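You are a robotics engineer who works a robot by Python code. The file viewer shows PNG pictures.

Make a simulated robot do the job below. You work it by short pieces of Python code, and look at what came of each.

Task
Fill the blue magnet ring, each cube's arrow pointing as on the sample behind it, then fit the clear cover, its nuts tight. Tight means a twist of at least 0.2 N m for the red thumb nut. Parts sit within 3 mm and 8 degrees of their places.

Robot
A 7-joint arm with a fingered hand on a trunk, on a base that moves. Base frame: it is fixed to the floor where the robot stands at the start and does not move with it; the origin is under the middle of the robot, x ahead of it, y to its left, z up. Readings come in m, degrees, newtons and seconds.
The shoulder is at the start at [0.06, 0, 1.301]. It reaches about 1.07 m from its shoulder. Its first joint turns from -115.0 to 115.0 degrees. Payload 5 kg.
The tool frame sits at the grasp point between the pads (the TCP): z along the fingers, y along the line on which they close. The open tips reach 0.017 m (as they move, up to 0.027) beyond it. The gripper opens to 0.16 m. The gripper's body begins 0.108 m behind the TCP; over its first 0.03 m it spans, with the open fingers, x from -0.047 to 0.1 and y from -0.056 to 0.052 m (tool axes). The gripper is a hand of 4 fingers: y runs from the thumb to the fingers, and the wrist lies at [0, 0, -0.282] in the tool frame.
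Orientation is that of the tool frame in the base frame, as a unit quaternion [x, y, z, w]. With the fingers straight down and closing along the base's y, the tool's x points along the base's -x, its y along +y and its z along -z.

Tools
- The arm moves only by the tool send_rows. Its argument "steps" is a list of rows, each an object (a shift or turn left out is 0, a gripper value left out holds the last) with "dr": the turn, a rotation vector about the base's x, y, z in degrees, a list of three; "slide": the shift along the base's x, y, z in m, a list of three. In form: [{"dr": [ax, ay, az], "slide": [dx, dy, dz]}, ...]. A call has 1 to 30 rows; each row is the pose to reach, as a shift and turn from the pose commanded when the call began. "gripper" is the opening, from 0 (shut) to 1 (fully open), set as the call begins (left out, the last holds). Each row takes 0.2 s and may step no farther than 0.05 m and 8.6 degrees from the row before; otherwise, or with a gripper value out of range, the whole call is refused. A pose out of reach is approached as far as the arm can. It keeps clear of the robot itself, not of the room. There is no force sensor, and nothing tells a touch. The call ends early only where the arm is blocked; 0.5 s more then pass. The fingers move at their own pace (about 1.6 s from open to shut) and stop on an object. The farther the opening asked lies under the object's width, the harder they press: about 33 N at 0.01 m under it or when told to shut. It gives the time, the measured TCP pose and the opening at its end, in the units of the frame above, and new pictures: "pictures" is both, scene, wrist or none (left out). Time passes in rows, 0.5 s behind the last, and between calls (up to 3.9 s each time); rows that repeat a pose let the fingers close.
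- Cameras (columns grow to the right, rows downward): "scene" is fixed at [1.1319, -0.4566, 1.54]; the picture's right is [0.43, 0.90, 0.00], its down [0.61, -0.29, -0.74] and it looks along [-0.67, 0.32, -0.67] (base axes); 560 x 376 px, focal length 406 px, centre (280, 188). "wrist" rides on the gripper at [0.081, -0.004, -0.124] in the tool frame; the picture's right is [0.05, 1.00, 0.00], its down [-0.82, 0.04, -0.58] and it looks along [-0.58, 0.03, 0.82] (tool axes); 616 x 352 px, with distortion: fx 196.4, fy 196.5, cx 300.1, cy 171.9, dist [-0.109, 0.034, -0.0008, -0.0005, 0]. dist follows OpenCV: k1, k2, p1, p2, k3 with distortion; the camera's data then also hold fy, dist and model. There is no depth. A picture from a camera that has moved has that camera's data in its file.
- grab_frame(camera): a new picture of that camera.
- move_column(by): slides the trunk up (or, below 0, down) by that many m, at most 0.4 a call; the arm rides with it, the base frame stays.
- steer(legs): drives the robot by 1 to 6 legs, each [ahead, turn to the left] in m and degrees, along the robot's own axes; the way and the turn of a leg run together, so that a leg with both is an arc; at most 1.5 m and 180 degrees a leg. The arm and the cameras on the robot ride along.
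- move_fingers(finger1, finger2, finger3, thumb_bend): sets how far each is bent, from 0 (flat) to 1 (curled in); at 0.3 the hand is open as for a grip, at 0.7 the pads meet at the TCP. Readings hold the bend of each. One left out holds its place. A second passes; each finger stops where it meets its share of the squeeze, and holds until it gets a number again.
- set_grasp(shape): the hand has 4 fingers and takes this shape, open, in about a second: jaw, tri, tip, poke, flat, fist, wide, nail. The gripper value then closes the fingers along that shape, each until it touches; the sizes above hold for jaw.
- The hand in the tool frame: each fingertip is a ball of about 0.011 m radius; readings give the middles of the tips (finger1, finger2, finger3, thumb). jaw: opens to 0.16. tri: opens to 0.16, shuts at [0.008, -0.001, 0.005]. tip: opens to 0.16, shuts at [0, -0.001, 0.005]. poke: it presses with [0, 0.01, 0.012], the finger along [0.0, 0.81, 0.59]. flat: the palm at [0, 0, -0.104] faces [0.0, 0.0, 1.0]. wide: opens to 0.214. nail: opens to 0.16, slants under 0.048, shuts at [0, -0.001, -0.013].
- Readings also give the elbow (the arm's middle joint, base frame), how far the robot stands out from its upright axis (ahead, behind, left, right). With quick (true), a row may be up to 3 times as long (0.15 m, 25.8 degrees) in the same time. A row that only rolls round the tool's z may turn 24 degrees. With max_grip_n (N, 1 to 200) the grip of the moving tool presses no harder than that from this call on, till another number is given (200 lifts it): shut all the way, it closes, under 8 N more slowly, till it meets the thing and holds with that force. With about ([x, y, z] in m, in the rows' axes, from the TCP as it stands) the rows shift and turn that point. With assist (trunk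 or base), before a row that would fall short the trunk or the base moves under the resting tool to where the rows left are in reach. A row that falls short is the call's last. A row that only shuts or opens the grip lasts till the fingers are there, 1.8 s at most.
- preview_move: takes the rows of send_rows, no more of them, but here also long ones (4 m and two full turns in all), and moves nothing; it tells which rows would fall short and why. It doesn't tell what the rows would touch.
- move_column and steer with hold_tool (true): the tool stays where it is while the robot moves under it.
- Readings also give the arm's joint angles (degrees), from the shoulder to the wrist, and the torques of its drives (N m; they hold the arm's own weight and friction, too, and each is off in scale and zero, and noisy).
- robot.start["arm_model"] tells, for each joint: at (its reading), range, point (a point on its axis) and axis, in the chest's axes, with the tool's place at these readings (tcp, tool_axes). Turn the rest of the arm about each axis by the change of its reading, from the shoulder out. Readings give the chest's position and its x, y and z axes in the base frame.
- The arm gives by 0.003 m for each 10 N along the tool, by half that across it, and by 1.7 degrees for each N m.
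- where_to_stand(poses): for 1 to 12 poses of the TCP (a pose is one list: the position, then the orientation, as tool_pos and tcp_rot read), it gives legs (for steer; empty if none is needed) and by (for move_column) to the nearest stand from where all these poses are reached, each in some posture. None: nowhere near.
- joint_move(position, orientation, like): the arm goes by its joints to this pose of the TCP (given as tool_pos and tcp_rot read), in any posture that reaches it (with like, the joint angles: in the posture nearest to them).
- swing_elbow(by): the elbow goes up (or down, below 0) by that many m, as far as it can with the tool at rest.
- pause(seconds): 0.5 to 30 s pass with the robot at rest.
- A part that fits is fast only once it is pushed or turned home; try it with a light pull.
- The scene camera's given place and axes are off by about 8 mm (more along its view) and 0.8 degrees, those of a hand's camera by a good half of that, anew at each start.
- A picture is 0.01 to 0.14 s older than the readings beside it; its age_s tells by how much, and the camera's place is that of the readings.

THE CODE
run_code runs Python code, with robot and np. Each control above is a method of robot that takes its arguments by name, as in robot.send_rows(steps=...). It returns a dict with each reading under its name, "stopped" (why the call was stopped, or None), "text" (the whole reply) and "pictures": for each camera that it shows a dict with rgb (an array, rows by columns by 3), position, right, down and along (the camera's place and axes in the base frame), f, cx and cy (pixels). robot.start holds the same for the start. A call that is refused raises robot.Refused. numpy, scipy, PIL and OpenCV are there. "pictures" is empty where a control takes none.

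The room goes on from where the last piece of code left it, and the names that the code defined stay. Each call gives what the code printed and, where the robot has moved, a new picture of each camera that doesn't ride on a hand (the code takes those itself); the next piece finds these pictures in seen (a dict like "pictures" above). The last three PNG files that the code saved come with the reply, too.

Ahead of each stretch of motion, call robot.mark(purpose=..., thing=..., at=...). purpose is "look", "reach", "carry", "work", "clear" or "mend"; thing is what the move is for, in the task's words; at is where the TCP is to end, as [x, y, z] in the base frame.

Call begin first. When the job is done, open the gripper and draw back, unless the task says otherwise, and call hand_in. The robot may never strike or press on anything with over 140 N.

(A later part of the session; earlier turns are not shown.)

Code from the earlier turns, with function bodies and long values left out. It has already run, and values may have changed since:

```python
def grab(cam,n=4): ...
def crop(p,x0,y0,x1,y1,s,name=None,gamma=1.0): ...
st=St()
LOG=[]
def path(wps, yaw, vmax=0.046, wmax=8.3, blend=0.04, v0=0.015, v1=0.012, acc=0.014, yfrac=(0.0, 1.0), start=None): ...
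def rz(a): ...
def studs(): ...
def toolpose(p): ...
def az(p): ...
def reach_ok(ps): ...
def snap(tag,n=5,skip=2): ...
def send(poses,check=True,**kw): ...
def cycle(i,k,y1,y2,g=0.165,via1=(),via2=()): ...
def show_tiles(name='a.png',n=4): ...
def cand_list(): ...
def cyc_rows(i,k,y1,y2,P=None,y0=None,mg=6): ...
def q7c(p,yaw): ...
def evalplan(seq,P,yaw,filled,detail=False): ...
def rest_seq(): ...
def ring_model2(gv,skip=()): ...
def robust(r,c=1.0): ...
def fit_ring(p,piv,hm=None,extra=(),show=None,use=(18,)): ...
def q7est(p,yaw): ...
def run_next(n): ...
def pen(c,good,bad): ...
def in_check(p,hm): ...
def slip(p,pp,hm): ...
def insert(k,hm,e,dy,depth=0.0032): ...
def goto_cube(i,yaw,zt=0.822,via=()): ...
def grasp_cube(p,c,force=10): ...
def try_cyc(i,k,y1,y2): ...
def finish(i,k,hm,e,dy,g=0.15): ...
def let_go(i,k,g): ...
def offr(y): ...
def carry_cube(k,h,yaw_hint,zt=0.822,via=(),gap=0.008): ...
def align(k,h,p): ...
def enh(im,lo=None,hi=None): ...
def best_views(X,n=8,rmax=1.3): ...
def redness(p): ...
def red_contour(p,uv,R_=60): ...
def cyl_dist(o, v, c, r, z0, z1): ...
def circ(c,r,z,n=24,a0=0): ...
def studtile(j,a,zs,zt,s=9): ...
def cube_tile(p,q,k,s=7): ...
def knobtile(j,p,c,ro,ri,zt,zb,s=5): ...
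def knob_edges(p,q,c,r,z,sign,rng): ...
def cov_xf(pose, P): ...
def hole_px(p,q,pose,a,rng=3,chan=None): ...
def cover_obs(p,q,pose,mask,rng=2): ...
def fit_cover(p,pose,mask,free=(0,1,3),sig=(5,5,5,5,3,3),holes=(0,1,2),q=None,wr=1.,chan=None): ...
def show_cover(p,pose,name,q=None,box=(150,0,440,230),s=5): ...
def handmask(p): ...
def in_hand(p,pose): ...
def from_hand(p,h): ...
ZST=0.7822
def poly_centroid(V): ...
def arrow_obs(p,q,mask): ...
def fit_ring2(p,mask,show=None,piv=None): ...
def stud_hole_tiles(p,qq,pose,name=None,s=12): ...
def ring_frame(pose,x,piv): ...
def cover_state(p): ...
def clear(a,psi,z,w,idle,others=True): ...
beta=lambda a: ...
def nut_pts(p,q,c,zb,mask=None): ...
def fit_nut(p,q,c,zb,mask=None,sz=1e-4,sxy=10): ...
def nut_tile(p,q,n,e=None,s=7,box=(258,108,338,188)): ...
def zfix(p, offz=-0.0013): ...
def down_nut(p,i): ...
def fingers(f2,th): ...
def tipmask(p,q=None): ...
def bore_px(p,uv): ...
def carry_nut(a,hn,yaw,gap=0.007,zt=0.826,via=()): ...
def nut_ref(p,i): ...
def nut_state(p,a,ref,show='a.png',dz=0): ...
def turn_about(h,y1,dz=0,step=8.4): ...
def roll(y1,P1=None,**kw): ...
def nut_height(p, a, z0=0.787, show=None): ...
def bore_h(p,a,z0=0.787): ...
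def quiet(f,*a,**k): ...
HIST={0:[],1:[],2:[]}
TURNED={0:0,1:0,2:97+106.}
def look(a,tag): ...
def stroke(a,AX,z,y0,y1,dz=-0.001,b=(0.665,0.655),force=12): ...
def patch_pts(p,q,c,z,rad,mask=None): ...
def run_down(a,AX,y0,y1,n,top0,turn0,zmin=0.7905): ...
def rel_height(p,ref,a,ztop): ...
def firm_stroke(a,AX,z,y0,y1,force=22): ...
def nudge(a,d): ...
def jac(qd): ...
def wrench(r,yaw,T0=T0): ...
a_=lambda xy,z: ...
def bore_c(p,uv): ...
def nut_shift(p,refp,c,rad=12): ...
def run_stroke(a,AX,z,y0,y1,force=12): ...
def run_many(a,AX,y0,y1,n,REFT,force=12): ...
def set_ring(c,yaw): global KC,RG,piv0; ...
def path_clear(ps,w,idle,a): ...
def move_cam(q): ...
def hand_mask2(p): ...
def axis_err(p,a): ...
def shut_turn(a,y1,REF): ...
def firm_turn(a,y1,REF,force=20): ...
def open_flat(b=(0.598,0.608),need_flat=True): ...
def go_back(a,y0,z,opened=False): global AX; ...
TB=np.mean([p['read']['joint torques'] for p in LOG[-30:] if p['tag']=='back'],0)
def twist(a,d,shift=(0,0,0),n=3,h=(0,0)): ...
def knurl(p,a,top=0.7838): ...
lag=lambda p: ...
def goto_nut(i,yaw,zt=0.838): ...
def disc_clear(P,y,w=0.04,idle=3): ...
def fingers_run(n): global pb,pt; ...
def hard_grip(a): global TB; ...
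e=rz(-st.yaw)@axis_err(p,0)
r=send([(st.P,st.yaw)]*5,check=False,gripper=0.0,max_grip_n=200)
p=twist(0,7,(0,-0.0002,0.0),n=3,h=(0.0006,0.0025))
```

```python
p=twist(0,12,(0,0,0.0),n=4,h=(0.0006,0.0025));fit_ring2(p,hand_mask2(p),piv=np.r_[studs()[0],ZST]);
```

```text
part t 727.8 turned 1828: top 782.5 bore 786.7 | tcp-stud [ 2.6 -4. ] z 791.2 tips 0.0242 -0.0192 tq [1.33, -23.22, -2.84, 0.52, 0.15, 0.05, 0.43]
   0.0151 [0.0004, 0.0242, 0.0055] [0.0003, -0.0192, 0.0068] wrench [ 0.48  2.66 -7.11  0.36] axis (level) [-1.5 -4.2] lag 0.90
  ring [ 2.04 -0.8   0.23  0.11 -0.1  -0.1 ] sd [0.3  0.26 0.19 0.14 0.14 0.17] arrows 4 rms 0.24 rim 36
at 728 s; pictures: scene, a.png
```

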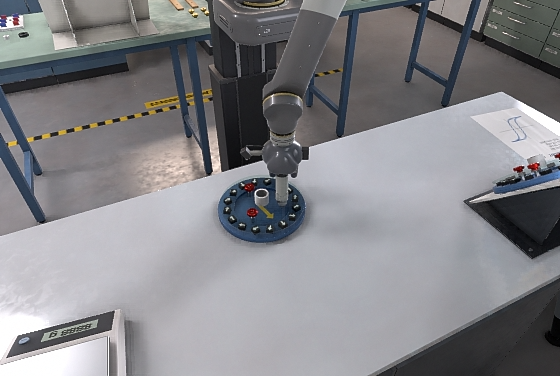

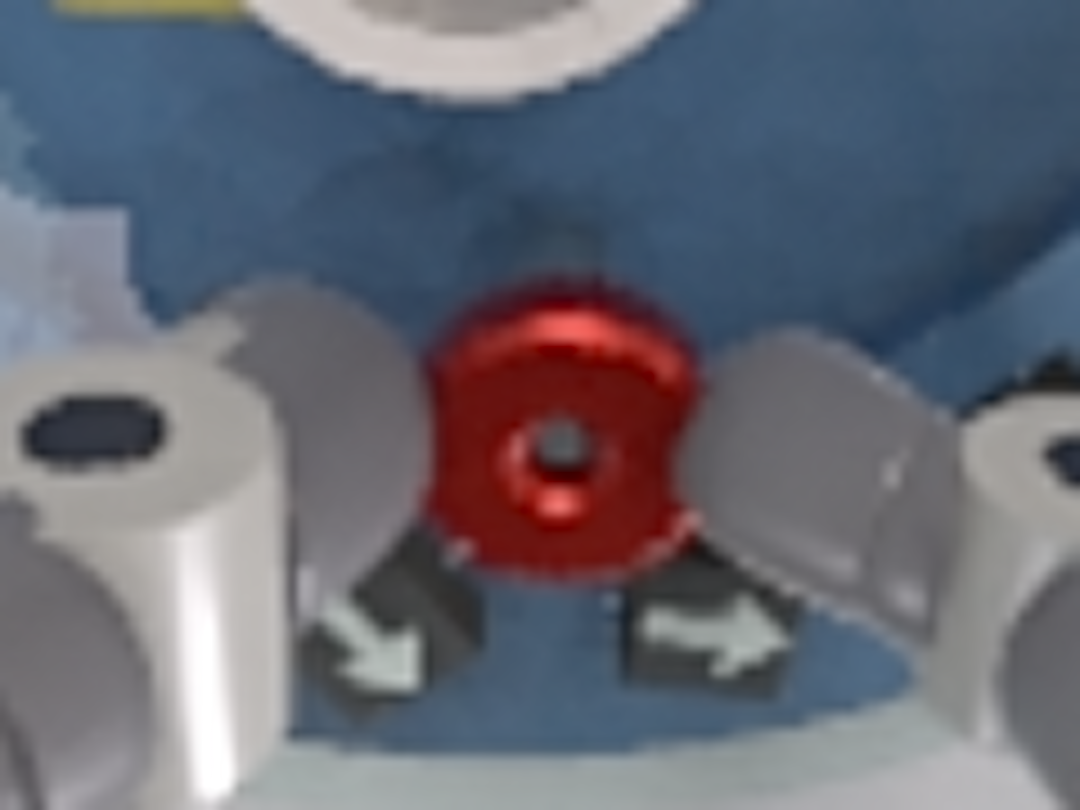

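```python
robot.mark(purpose='clear',thing='red thumb nut',at=[float(v) for v in st.P+[0,0,0.04]])
r=send([(st.P,st.yaw)],check=False,gripper=0.26);st.g=0.26;print(r['time'],r['width'],r['fingertips']);p,h=look(0,'done')
assert r['fingertips'][1][1]>0.027 and r['fingertips'][3][1]<-0.028
AX=studs()[2]+[0.0030,0.0003];yA=beta(2)+25-360;print(yA,AX)
ps=path([np.r_[st.P[:2],0.833],np.r_[AX,0.833],np.r_[AX,0.808]],yA,blend=0.02,yfrac=(0.16,0.86),v0=0.008,v1=0.005,acc=0.010);c=path_clear(ps[2:],0.042,3,2);print(len(ps),c);assert c.min()>4
print(path_clear([(np.r_[AX,0.7904],y) for y in np.arange(yA-40,yA+1,5)],0.042,3,2))
robot.mark(purpose='mend',thing='red thumb nut that was bumped (check that it is tight)',at=[float(AX[0]),float(AX[1]),0.79])
r=send(ps);p,h=look(2,'hov');print(r['bend'],r['joint angles'],'axis (level)',rz(-st.yaw)@axis_err(p,2)*1e3);fit_ring2(p,hand_mask2(p),piv=np.r_[studs()[2],ZST]);crop(p,100,0,500,300,3.8,'a.png',gamma=.8)
```

```text
729.1 0.0428 [[0.03, 0.124, -0.0142], [-0.0003, 0.0297, 0.0057], [-0.0302, 0.1209, -0.0115], [-0.0004, -0.0345, 0.0051]]
done t 729.1 turned 1828: top 783.0 bore 786.2 | tcp-stud [ 1.2 -3.6] z 789.0 tips 0.0297 -0.0345 tq [0.57, -25.46, -3.92, -0.65, 0.14, 0.06, -0.01]
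156.85259557886616 [ 0.4341 -0.1995]
16 [13.7 23.  10.7]
[21.4 23.   5.2]
hov t 732.7 turned 1882: top 783.1 bore 786.6 | tcp-stud [0.8 1.6] z 806.4 tips 0.0324 -0.0334 tq [2.04, -29.27, -3.18, -2.9, 0.29, -0.28, 0.03]
[0.02, 0.59, 0.01, 0.6] [12.4, 56.3, -16.4, 118.6, 60.8, 17.5, 22.6] axis (level) [ 0.7677 -1.8155]
  ring [ 2.   -1.49  0.97 -0.16 -0.04 -0.15] sd [0.2  0.22 0.33 0.14 0.15 0.13] arrows 6 rms 0.15 rim 32
at 733 s; pictures: scene, a.png
```

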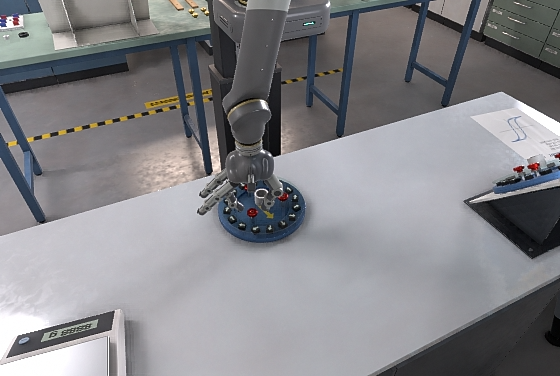

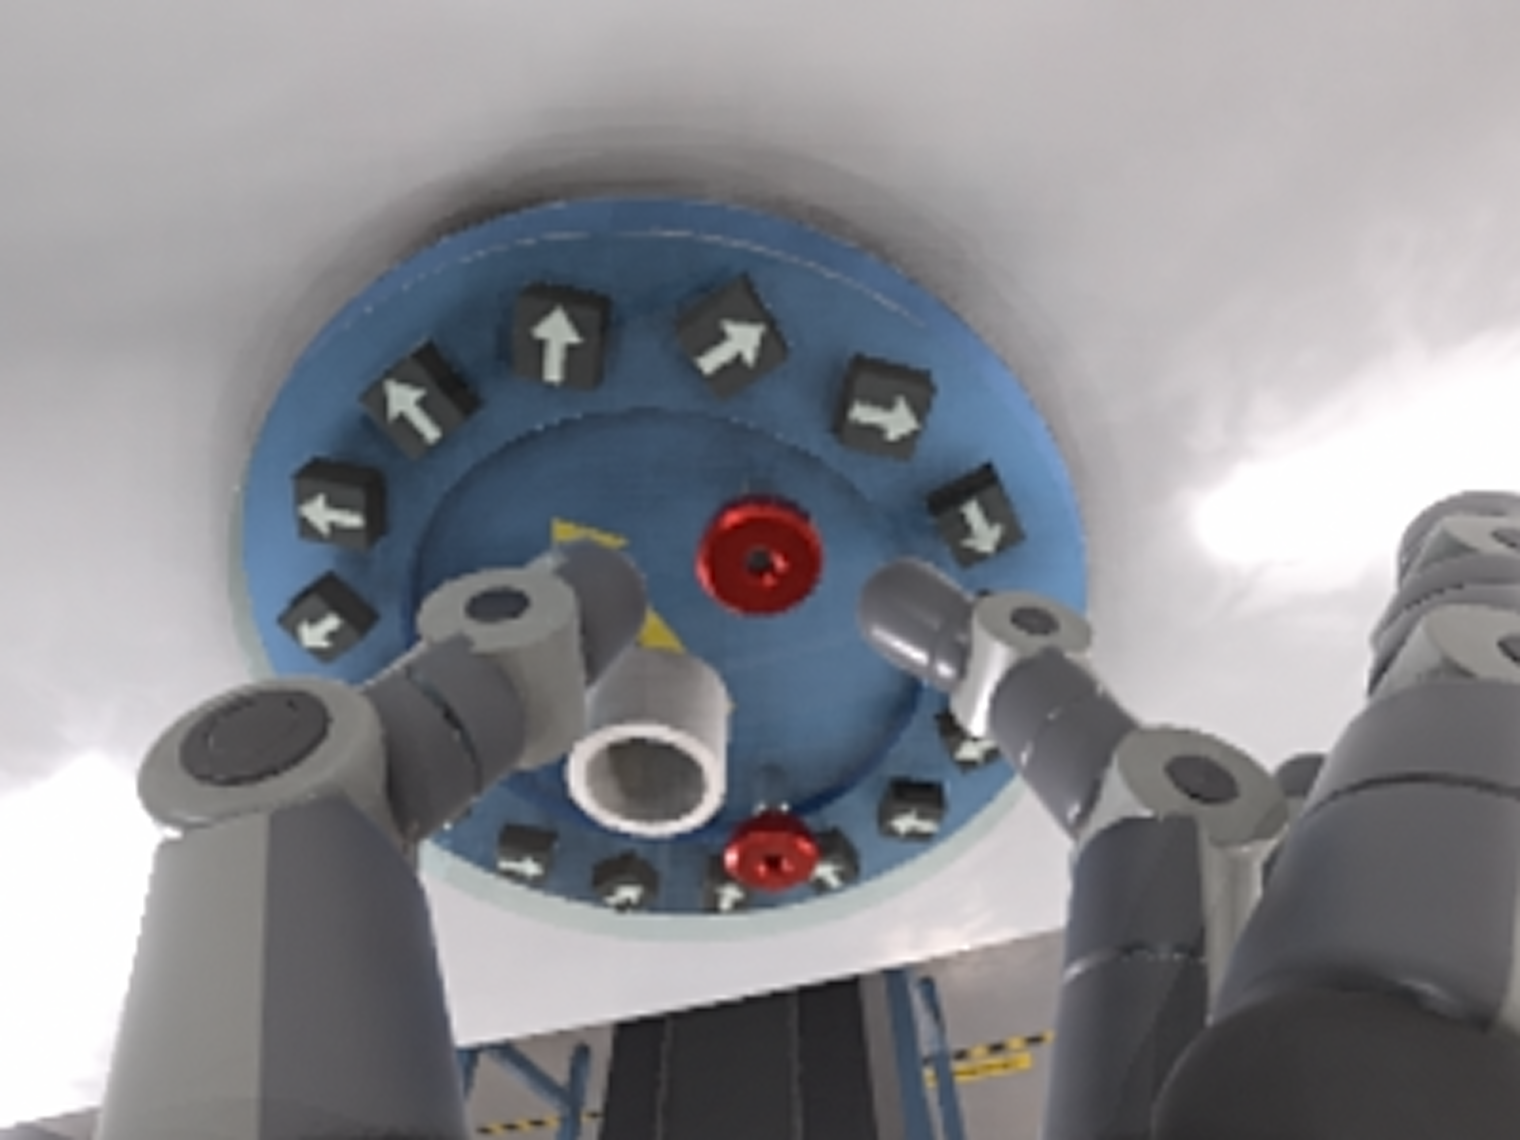

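```python
p=snap('pre',5,2); crop(p,0,0,616,352,2,'a.png',gamma=.8)
s=grab('scene',4); crop(s,0,0,560,376,2,'b.png')
print(TURNED, TB)
for a in (2,):
    for h in HIST[a]: print(h)
print(studs())
print(rz(-st.yaw)@axis_err(p,2)*1e3, p['Pr'])
```

```text
{0: np.float64(1828.5), 1: np.float64(1847.0), 2: 1882.0} [  1.466 -26.338  -5.03   -0.858   0.17   -0.108   0.05 ]
('back', 203.0, np.float64(0.787781263176505), np.float64(0.788), 0.14)
('turn', 306.0, np.float64(0.787730202568994), np.float64(0.7873), 0.02)
('back', 306.0, np.float64(0.787524247538964), np.float64(0.7876000000000001), 0.06)
('turn', 409.0, np.float64(0.7876640010521676), np.float64(0.7877000000000001), 0.0)
('back', 409.0, np.float64(0.7866180273403837), np.float64(0.787), 0.01)
('turn', 512.0, np.float64(0.7873727617022104), np.float64(0.7875000000000001), 0.07)
('back', 512.0, np.float64(0.786471764697098), np.float64(0.7873), 0.07)
('turn', 615.0, np.float64(0.7862927137649969), np.float64(0.7866000000000001), 0.08)
('back', 615.0, np.float64(0.786862618322125), np.float64(0.7868), -0.02)
('turn', 718.0, np.float64(0.7869638215808409), np.float64(0.7866000000000001), 0.04)
('back', 718.0, np.float64(0.7861984000993559), np.float64(0.7878000000000001), -0.02)
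('turn', 821.0, np.float64(0.7870055476662438), np.float64(0.7868), 0.01)
('back', 821.0, np.float64(0.7857545103204088), np.float64(0.7873), 0.08)
('turn', 924.0, np.float64(0.786812064521672), np.float64(0.7868), 0.1)
('back', 924.0, np.float64(0.7855259659859137), np.float64(0.7879), -0.01)
('part', 959.0, np.float64(0.7847712448879249), np.float64(0.7864), 0.12)
('part', 1001.0, np.float64(0.7848892220454368), np.float64(0.7871), 0.07)
('turn', 1027.0, np.float64(0.786246450803546), np.float64(0.7869), 0.08)
('back', 1027.0, np.float64(0.7863426193165698), np.float64(0.7874), 0.04)
('turn', 1130.0, np.float64(0.7852805262150939), np.float64(0.7873), -0.01)
('back', 1130.0, np.float64(0.7847664836427135), np.float64(0.7877000000000001), 0.11)
('turn', 1225.0, np.float64(0.7857972061441938), np.float64(0.7871), 0.06)
('back', 1225.0, np.float64(0.7843745795507501), np.float64(0.7872), 0.1)
('turn', 1320.0, np.float64(0.7852702072272091), np.float64(0.7873), 0.03)
('back', 1320.0, np.float64(0.7842840622724644), np.float64(0.787), 0.04)
('turn', 1422.0, np.float64(0.7852004684412403), np.float64(0.7873), 0.04)
('back', 1422.0, np.float64(0.784267561376256), np.float64(0.7868), 0.03)
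('turn', 1524.0, np.float64(0.7846398072424667), np.float64(0.7873), -0.03)
('back', 1524.0, np.float64(0.7837897139330331), np.float64(0.7871), 0.09)
('turn', 1626.0, np.float64(0.7842598534956033), np.float64(0.7866000000000001), 0.07)
('back', 1626.0, np.float64(0.7833914129072166), np.float64(0.7864), -0.02)
('turn', 1728.0, np.float64(0.7838080546332166), np.float64(0.7869), 0.13)
('back', 1728.0, np.float64(0.783518389409463), np.float64(0.7866000000000001), 0.08)
('turn', 1830.0, np.float64(0.7840806200048565), np.float64(0.7864), 0.18)
('back', 1830.0, np.float64(0.7821315900833744), np.float64(0.7858), 0.1)
('part', 1845.0, np.float64(0.7822570098581033), np.float64(0.7858), 0.23)
('part', 1865.0, np.float64(0.7841019315337526), np.float64(0.7867000000000001), 0.26)
('hold', 1865.0, np.float64(0.7841428666531104), np.float64(0.7866000000000001), 0.21)
('back', 1865.0, np.float64(0.7821737260007646), np.float64(0.7857000000000001), 0.03)
('hard', 1865.0, np.float64(0.7826002534987141), np.float64(0.7863), 0.07)
('hard', 1865.0, np.float64(0.7824726395873859), np.float64(0.7863), -0.06)
('part', 1877.0, np.float64(0.7827045782333701), np.float64(0.7859), 0.38)
('part', 1882.0, np.float64(0.7831220211823922), np.float64(0.7858), 0.51)
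('done', 1882.0, np.float64(0.7832680739860712), np.float64(0.7863), 0.01)
('hov', 1882.0, np.float64(0.7831285201206467), np.float64(0.7866000000000001), 0.03)
[array([ 0.4103, -0.1006]), array([ 0.3348, -0.1682]), array([ 0.4311, -0.1998])]
Traceback (most recent call last):
  File "code198", line 7, in <module>
    print(rz(-st.yaw)@axis_err(p,2)*1e3, p['Pr'])
                      ~~~~~~~~^^^^^
  File "code164", line 13, in axis_err
    def axis_err(p,a): return p['Pr'][:2]-studs()[a]+rz(p['cmd'][1])@[0.00087,0]
                              ~^^^^^^
KeyError: 'Pr'
at 733 s; pictures: a.png, b.png
```

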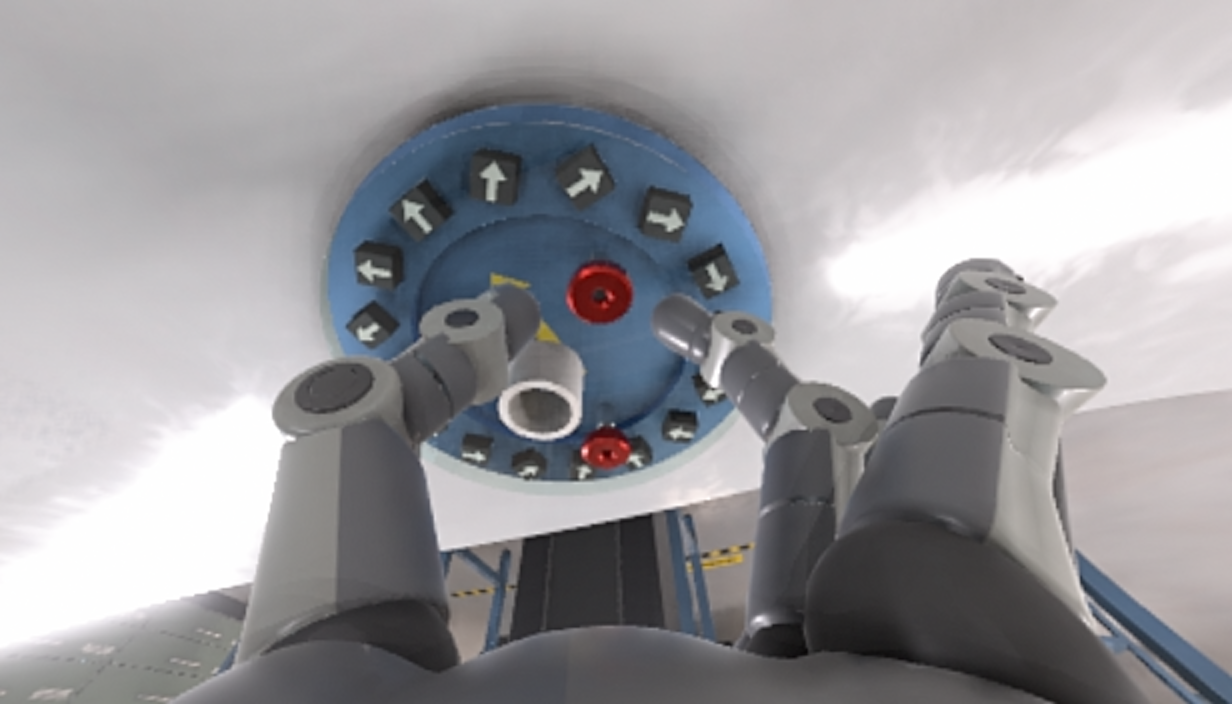

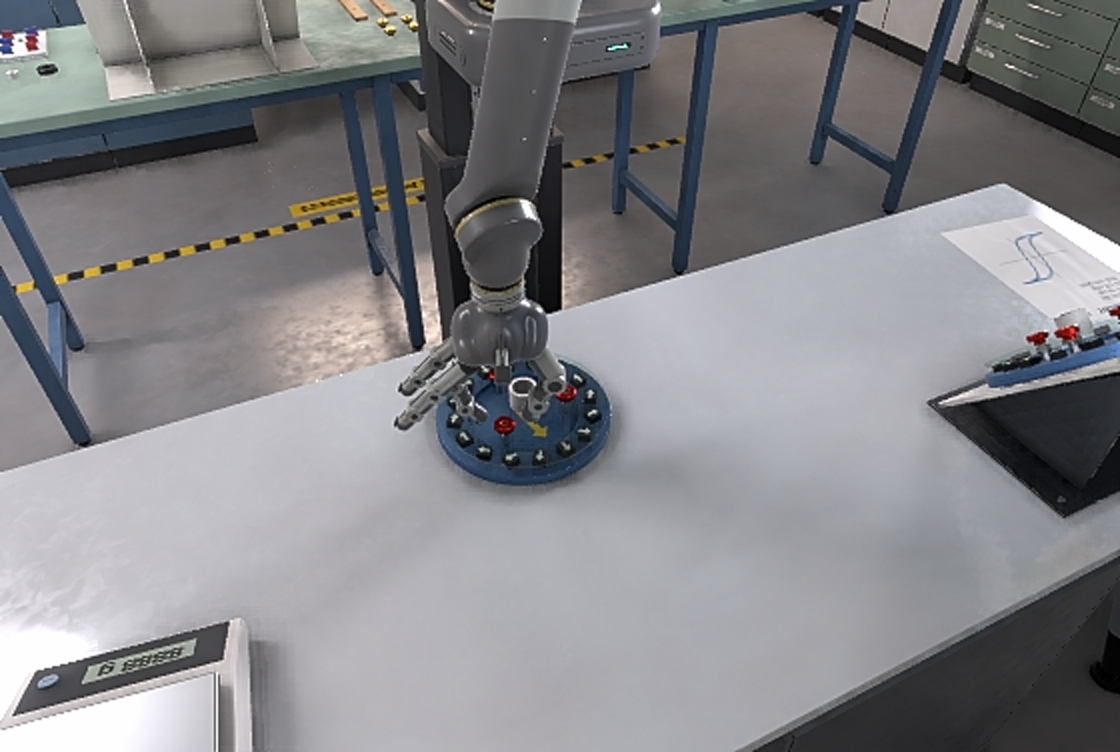

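```python
tgt=np.r_[st.P[:2]+rz(st.yaw)@[-0.0008,0.0018],0.7904]
robot.mark(purpose='mend',thing='first red thumb nut, bumped earlier: check that it is still tight',at=[float(v) for v in tgt])
P0_=st.P.copy()
ps=[(P0_+(tgt-P0_)*np.array([fx,fx,fz]),st.yaw) for fx,fz in ((0.7,0.35),(1,0.8),(1,1))]
r=send(ps)
p,h=look(2,'back')
print('axis (level)',np.round(rz(-st.yaw)@axis_err(p,2)*1e3,2), r['fingertips'], r['bend'])
crop(p,200,80,400,230,6,'a.png',gamma=.7)
print([ (q['tag'],np.round(q['cmd'][0],4),round(q['cmd'][1],1), np.round(q['Pr'],4) if 'Pr' in q else None, q['read']['fingertips'][1][1], q['read']['fingertips'][3][1]) for q in LOG[-12:]])
```

```text
back t 733.6 turned 1882: top 783.4 bore 784.0 | tcp-stud [ 0.1 -1.4] z 789.2 tips 0.0319 -0.0334 tq [1.48, -29.54, -2.39, -2.8, 0.27, -0.15, -0.03]
axis (level) [0.2  1.26] [[0.03, 0.124, -0.0142], [0.0003, 0.0319, 0.0057], [-0.0298, 0.125, -0.0147], [-0.0004, -0.0334, 0.0043]] [0.02, 0.59, 0.01, 0.6]
[('hard', array([ 0.4129, -0.101 ,  0.7904]), 92.9, array([ 0.4089, -0.1001,  0.7909]), 0.0195, -0.0237), ('hard', array([ 0.4129, -0.101 ,  0.7904]), 92.9, array([ 0.4109, -0.0974,  0.792 ]), 0.018, -0.0209), ('back', array([ 0.413 , -0.1019,  0.7904]), 92.9, array([ 0.4092, -0.1007,  0.7895]), 0.0349, -0.0335), ('back', array([ 0.4144, -0.103 ,  0.7904]), 92.9, array([ 0.4112, -0.1023,  0.7909]), 0.033, -0.0318), ('hard', array([ 0.4144, -0.103 ,  0.7904]), 92.9, array([ 0.4125, -0.1043,  0.7915]), 0.0221, -0.0192), ('part', array([ 0.4155, -0.1034,  0.7904]), 80.9, array([ 0.4127, -0.1025,  0.7911]), 0.0221, -0.0192), ('part', array([ 0.4155, -0.1038,  0.7904]), 73.9, array([ 0.4122, -0.103 ,  0.7911]), 0.0221, -0.0192), ('part', array([ 0.4152, -0.1042,  0.7904]), 61.9, array([ 0.4129, -0.1046,  0.7912]), 0.0242, -0.0192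), ('done', array([ 0.4152, -0.1042,  0.7904]), 61.9, array([ 0.4115, -0.1042,  0.789 ]), 0.0297, -0.0345), ('hov', array([ 0.4341, -0.1995,  0.808 ]), 156.9, array([ 0.4319, -0.1982,  0.8064]), 0.0324, -0.0334), ('pre', array([ 0.4341, -0.1995,  0.808 ]), 156.9, None, 0.0324, -0.0334), ('back', array([ 0.4341, -0.2015,  0.7904]), 156.9, array([ 0.4312, -0.2012,  0.7892]), 0.0319, -0.0334)]
at 734 s; pictures: scene, a.png
```

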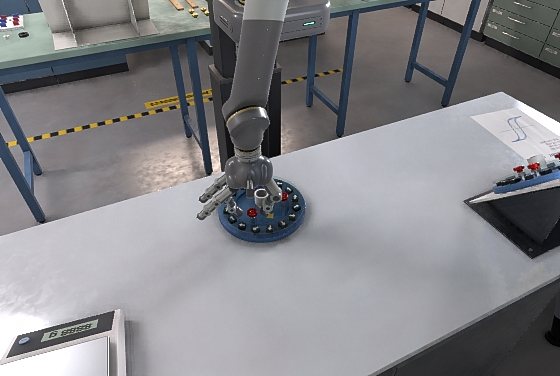

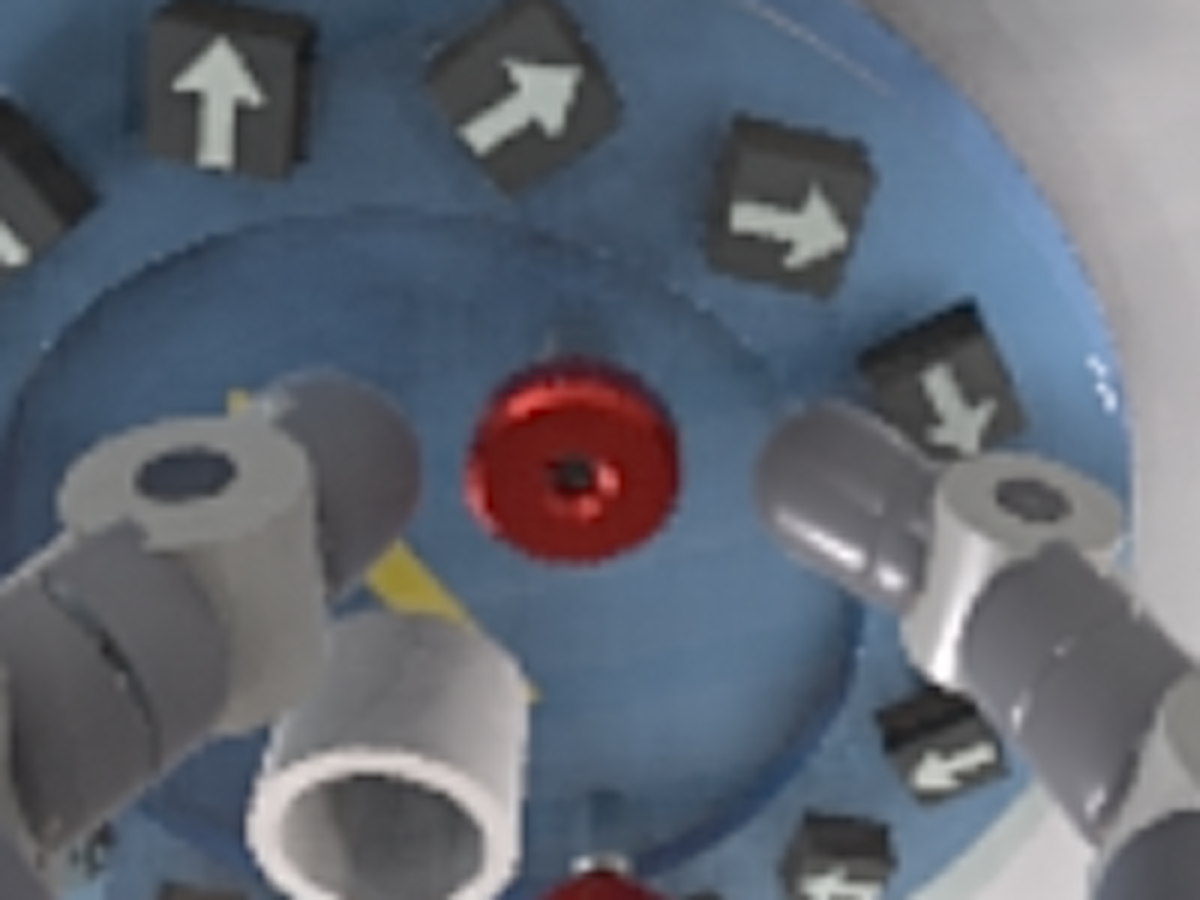

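```python
TB=np.array(p['read']['joint torques'],float);TB[6]=0.05
send([(st.P,st.yaw)]*3,check=False,gripper=0.0,max_grip_n=200)
r=robot.move_fingers(thumb_bend=0.682);st.last=r
r=send([(st.P,st.yaw)]*5,check=False,gripper=0.0,max_grip_n=200)
p,h=look(2,'hard')
print(r['width'],r['bend'],r['fingertips'],'wrench',np.round(wrench(r,st.yaw,TB),2),'axis',np.round(rz(-st.yaw)@axis_err(p,2)*1e3,2),'lag',toolpose(p)[1]-st.yaw)
crop(p,200,80,400,230,6,'a.png',gamma=.7)
```

```text
hard t 738.1 turned 1882: top 783.3 bore 786.2 | tcp-stud [-0.3 -0. ] z 790.4 tips 0.0201 -0.0231 tq [2.25, -27.98, -3.58, -5.01, 0.24, -0.86, -0.07]
0.0154 [0.24, 0.66, 0.27, 0.66] [[0.0299, 0.098, 0.0028], [0.0, 0.0201, 0.0062], [-0.0299, 0.0955, 0.0039], [0.0005, -0.0231, 0.0048]] wrench [-3.67  2.13 -6.65 -0.13] axis [1.14 0.16] lag -0.12746787684378091
at 738 s; pictures: scene, a.png
```

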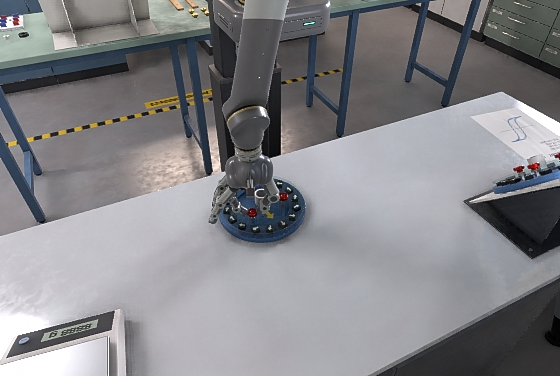

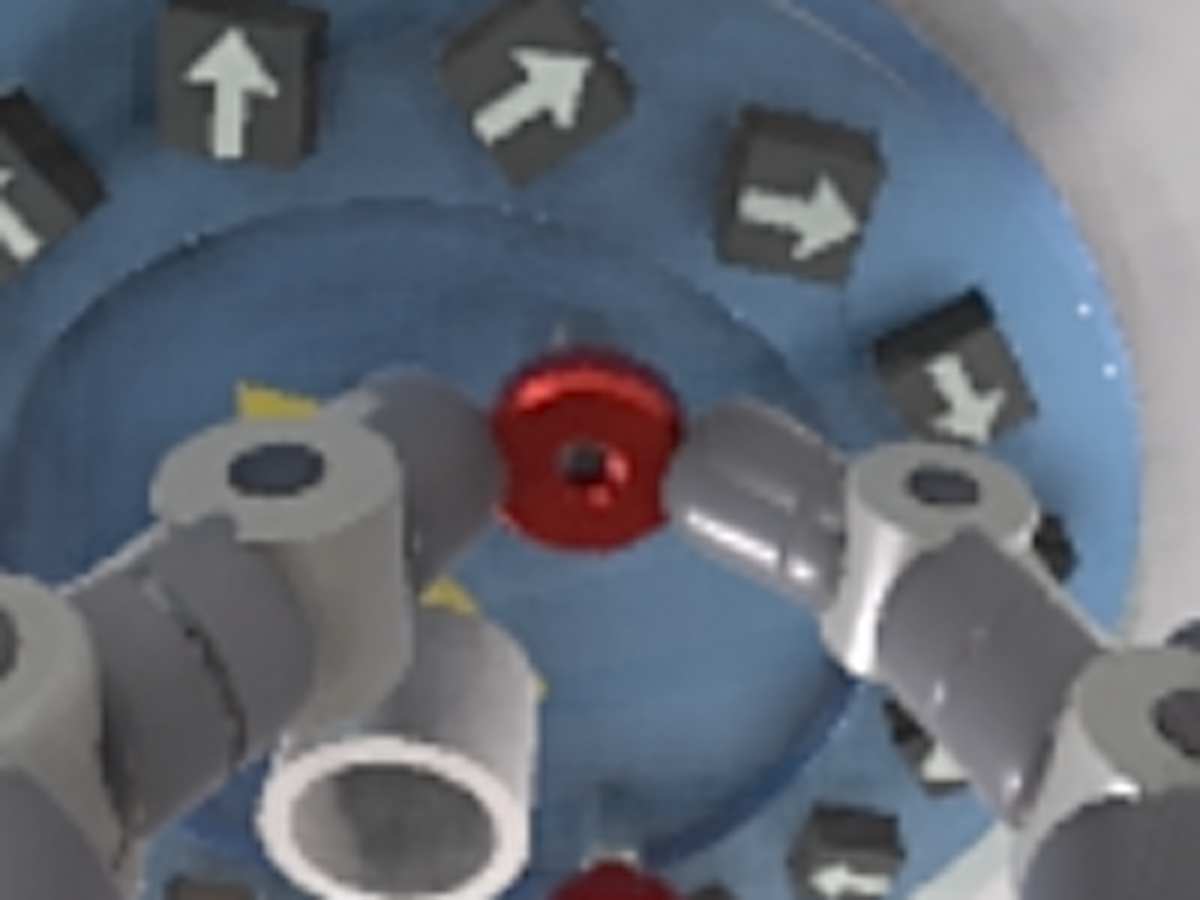

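```python
p=twist(2,7,(0,-0.0005,0),n=3,h=(0,0.001))
```

```text
part t 739.0 turned 1889: top 782.7 bore 784.7 | tcp-stud [ 0.2 -0. ] z 789.8 tips 0.0201 -0.0231 tq [1.16, -28.28, -3.91, -4.73, 0.5, -0.29, 0.18]
   0.0153 [0.0, 0.0201, 0.0062] [0.0005, -0.0231, 0.0048] wrench [-3.04  0.47 -4.23  0.12] axis (level) [ 0.7 -0.1] lag 0.27
at 739 s; pictures: scene, a.png
```

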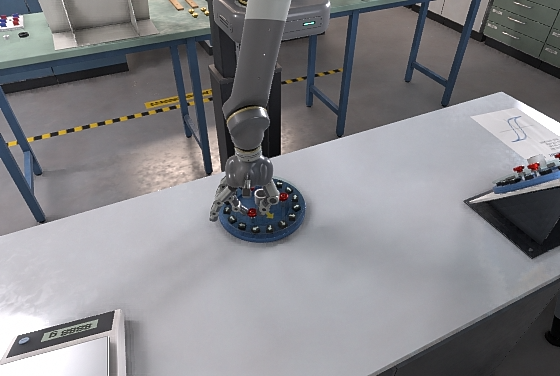

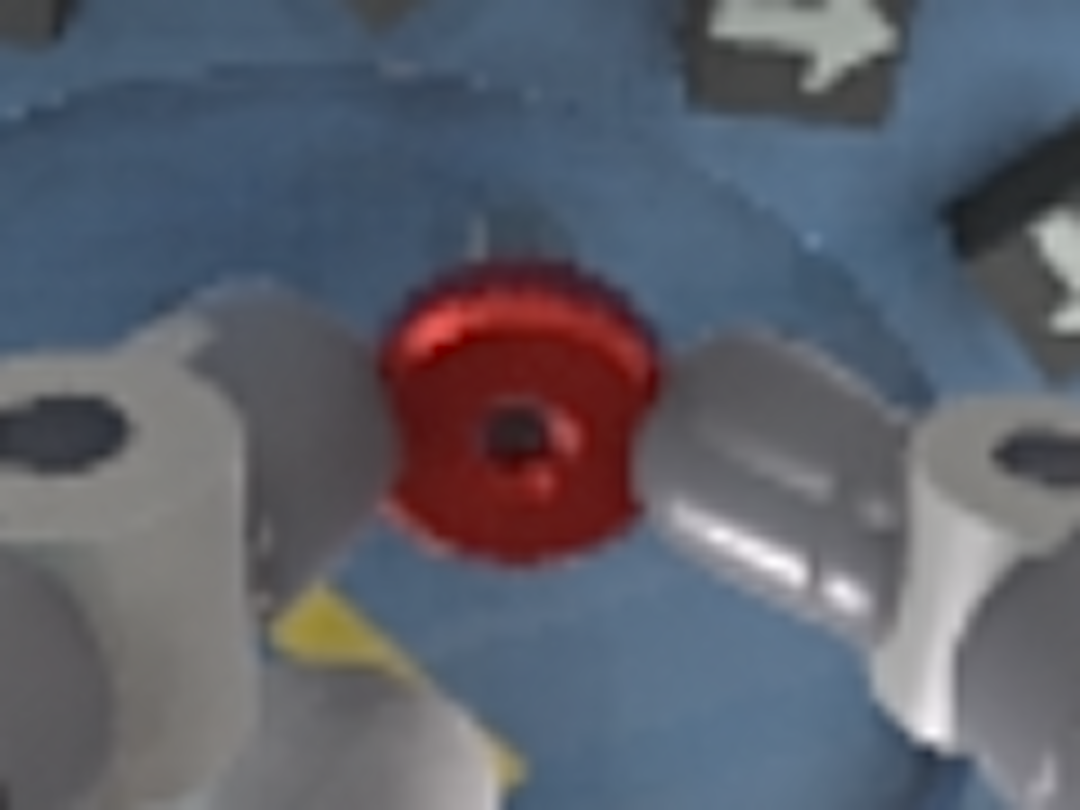

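```python
p=twist(2,8,(0.0003,0.0,0),n=3,h=(0,0.001))
```

```text
part t 739.8 turned 1897: top 783.3 bore 785.6 | tcp-stud [ 0.4 -0.5] z 790.2 tips 0.0188 -0.0231 tq [1.42, -26.68, -3.73, -3.26, 0.64, -0.08, 0.33]
   0.0154 [-0.0001, 0.0188, 0.0062] [0.0005, -0.0231, 0.0048] wrench [-1.53  0.44 -6.52  0.29] axis (level) [0.3 0.1] lag 0.59
at 740 s; pictures: scene, a.png
```

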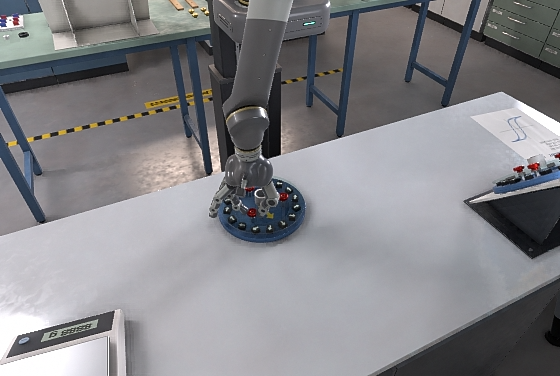

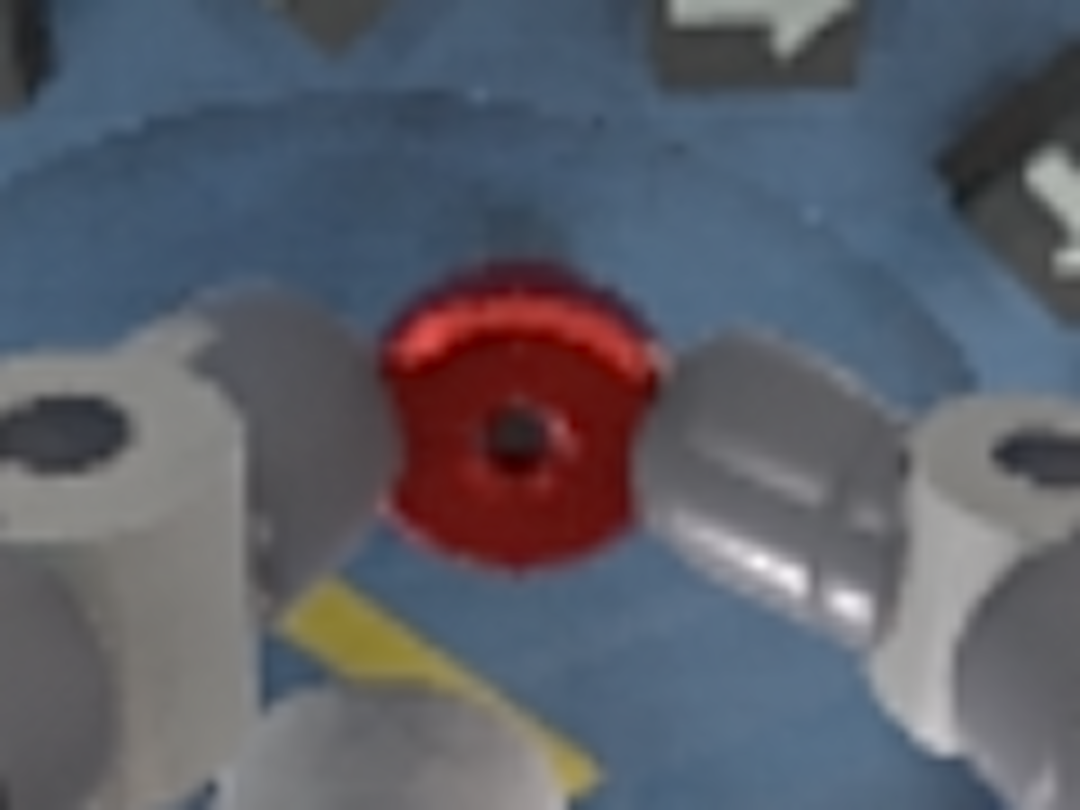

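```python
p=twist(2,5,(0.0002,0.0,0),n=2,h=(0,0.001))
```

```text
part t 740.5 turned 1902: top 782.7 bore 787.0 | tcp-stud [ 1.2 -1.2] z 789.9 tips 0.0201 -0.0231 tq [2.09, -25.73, -2.97, -1.74, 0.31, 0.13, 0.31]
   0.0154 [0.0001, 0.0201, 0.0063] [0.0005, -0.0231, 0.0048] wrench [ 1.07  1.13 -5.72  0.25] axis (level) [-0.9  0. ] lag 0.74
at 741 s; pictures: scene, a.png
```

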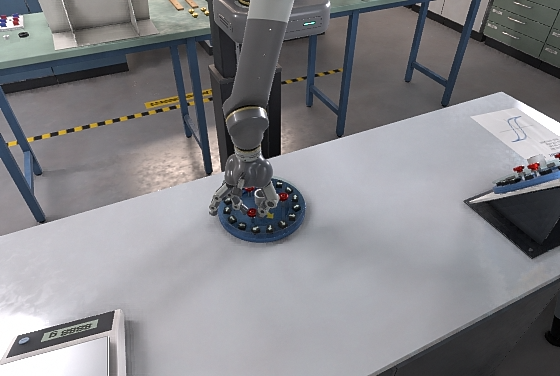

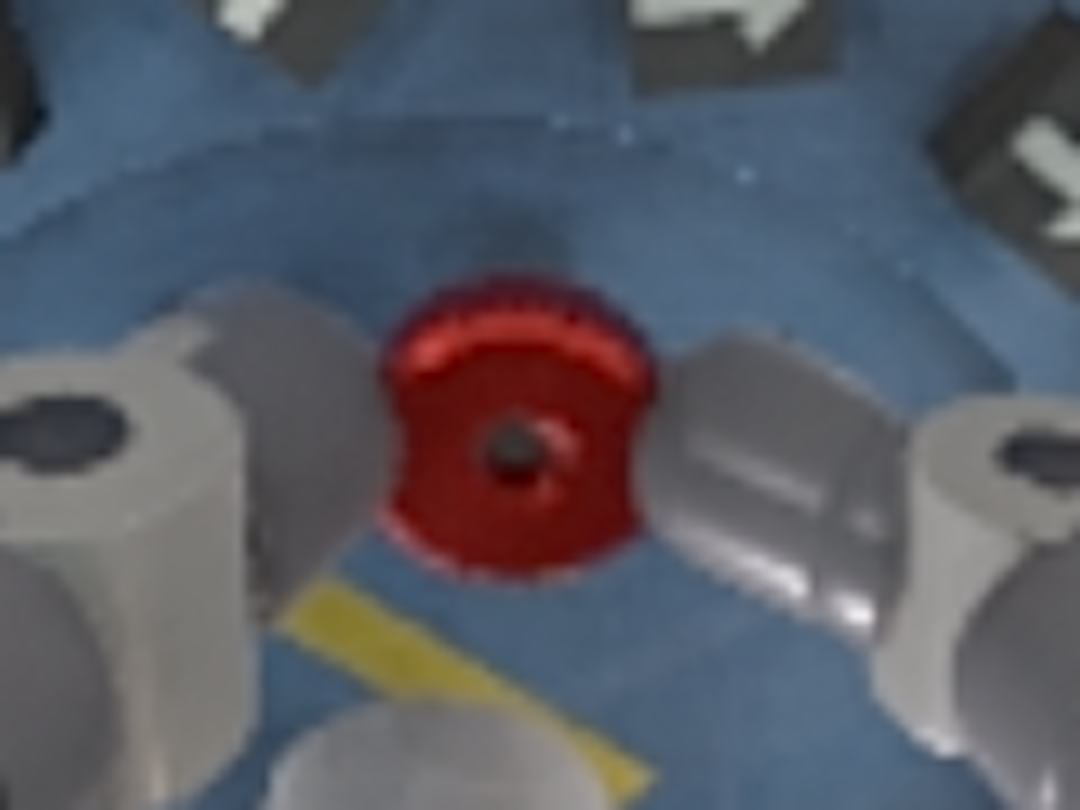

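```python
tgt=np.array([0.40,-0.20,0.93])
robot.mark(purpose='clear',thing='red thumb nut on the clear cover',at=[float(st.P[0]),float(st.P[1]),0.93])
r=send([(st.P,st.yaw)],check=False,gripper=0.26)
print(r['width'],r['bend'],r['fingertips'],r['joint torques'])
p=snap('rel',4,2);crop(p,150,40,450,260,4,'a.png',gamma=.7)
```

```text
0.0426 [0.01, 0.6, 0.03, 0.59] [[0.0301, 0.1241, -0.0142], [-0.0002, 0.0318, 0.0058], [-0.03, 0.1236, -0.0136], [0.0002, -0.0352, 0.0039]] [0.62, -27.45, -3.55, -1.74, 0.14, -0.02, 0.06]
at 742 s; pictures: scene, a.png
```

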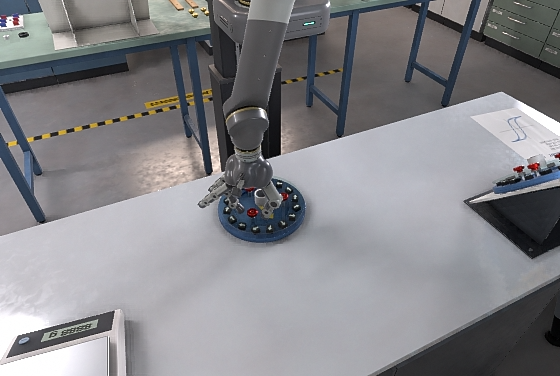

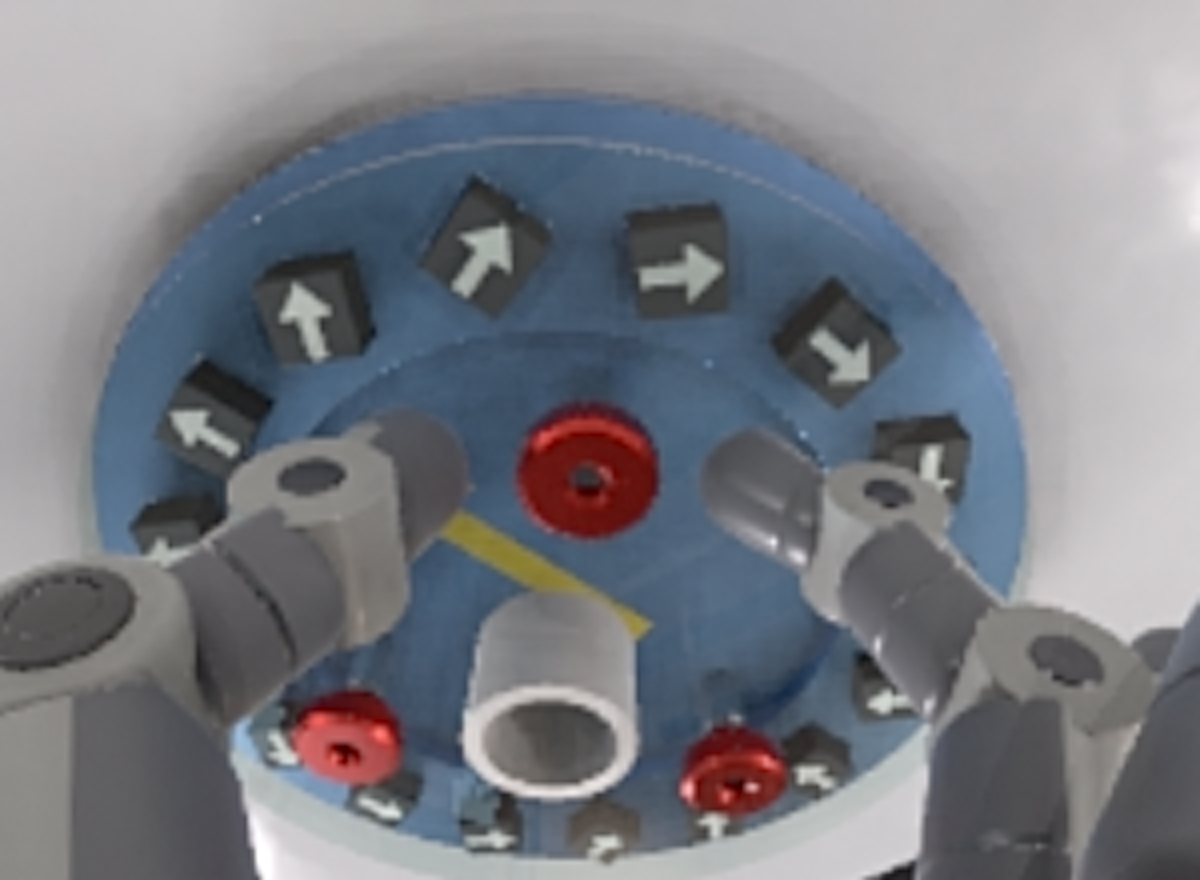

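```python
end=np.array([0.385,-0.22,0.96])
robot.mark(purpose='clear',thing='finished magnet ring with its clear cover',at=[float(v) for v in end])
ps=path([np.r_[st.P[:2],0.89],end],st.yaw,blend=0.04)
print([np.round(q[0],3) for q in ps], reach_ok(ps))
k=next(i for i,q in enumerate(ps) if q[0][2]>0.835)+1
r=send(ps[:k],check=False)
r=send(ps[k:],check=False,gripper=1.0)
print(r['tool_pos'],r['width'],r['bend'])
p=snap('final',6,2);crop(p,180,30,440,230,5,'a.png',gamma=.75)
s=grab('scene',6);crop(s,200,165,330,255,9,'b.png',gamma=.8)
```

```text
[array([ 0.434, -0.201,  0.803]), array([ 0.434, -0.201,  0.828]), array([ 0.434, -0.201,  0.864]), array([ 0.422, -0.205,  0.904]), array([ 0.404, -0.213,  0.933]), array([ 0.391, -0.218,  0.951]), array([ 0.385, -0.22 ,  0.96 ])] True
[0.3834, -0.2186, 0.9567] 0.1595 [0.01, 0.3, 0.02, 0.31]
at 744 s; pictures: scene, a.png, b.png
```

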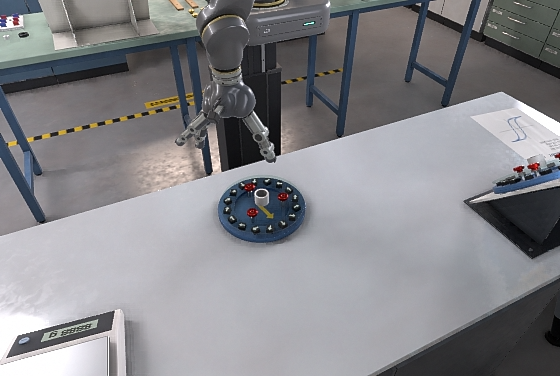

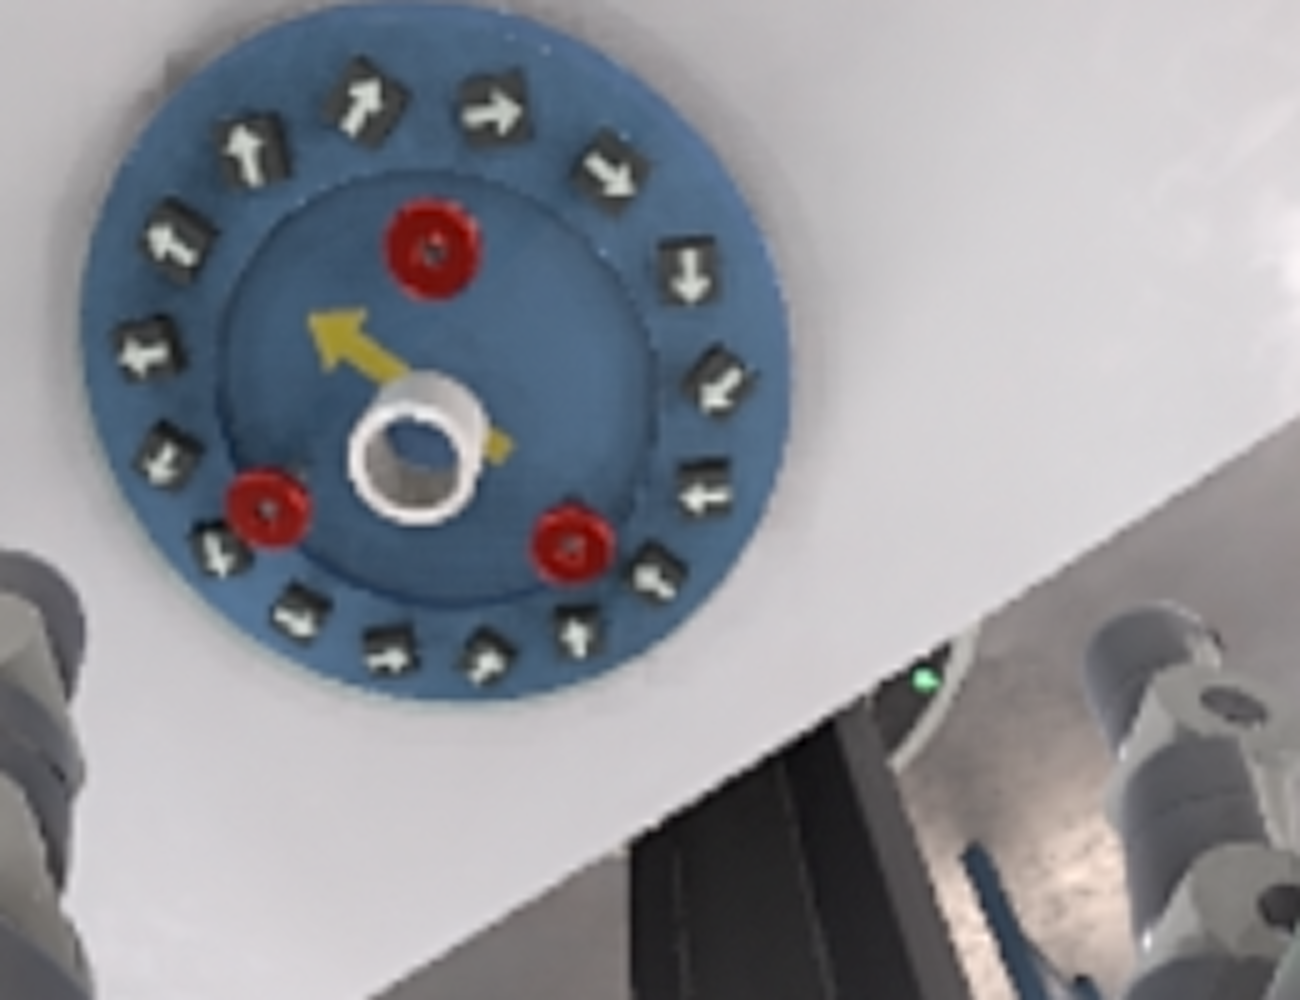

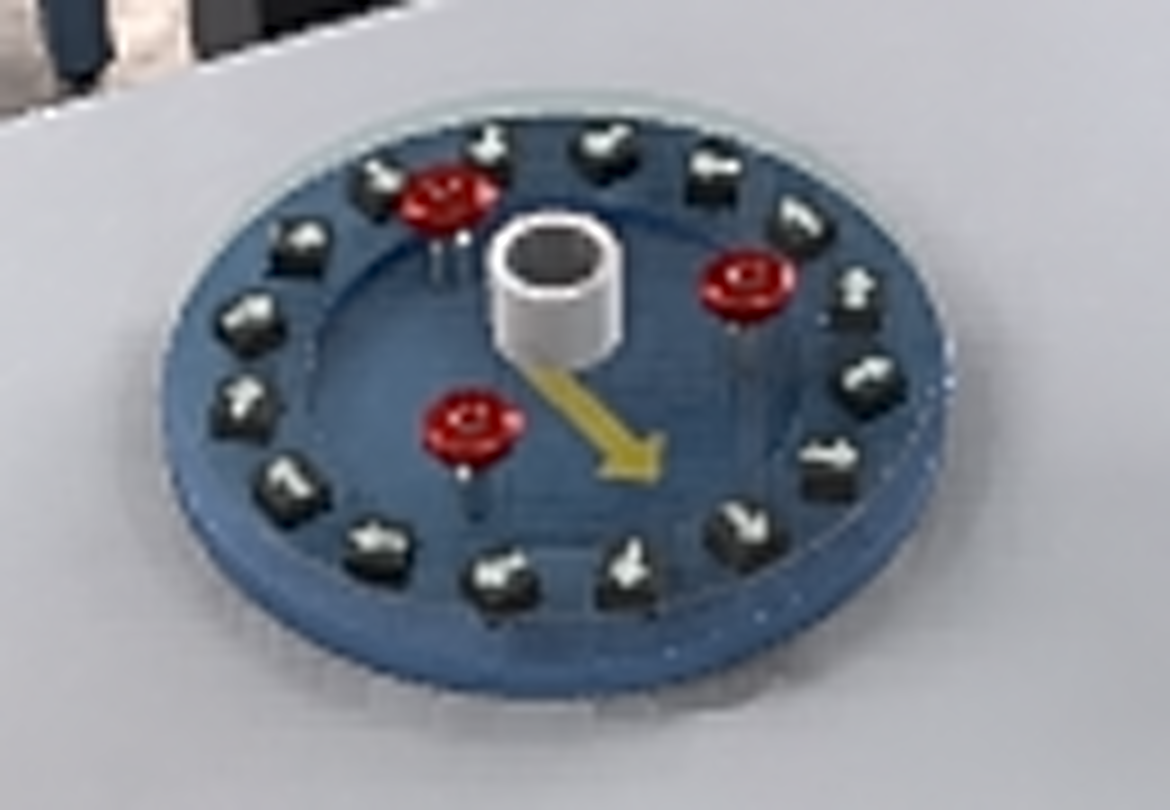

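Request:
hand_in()

```text
Handed in.
```

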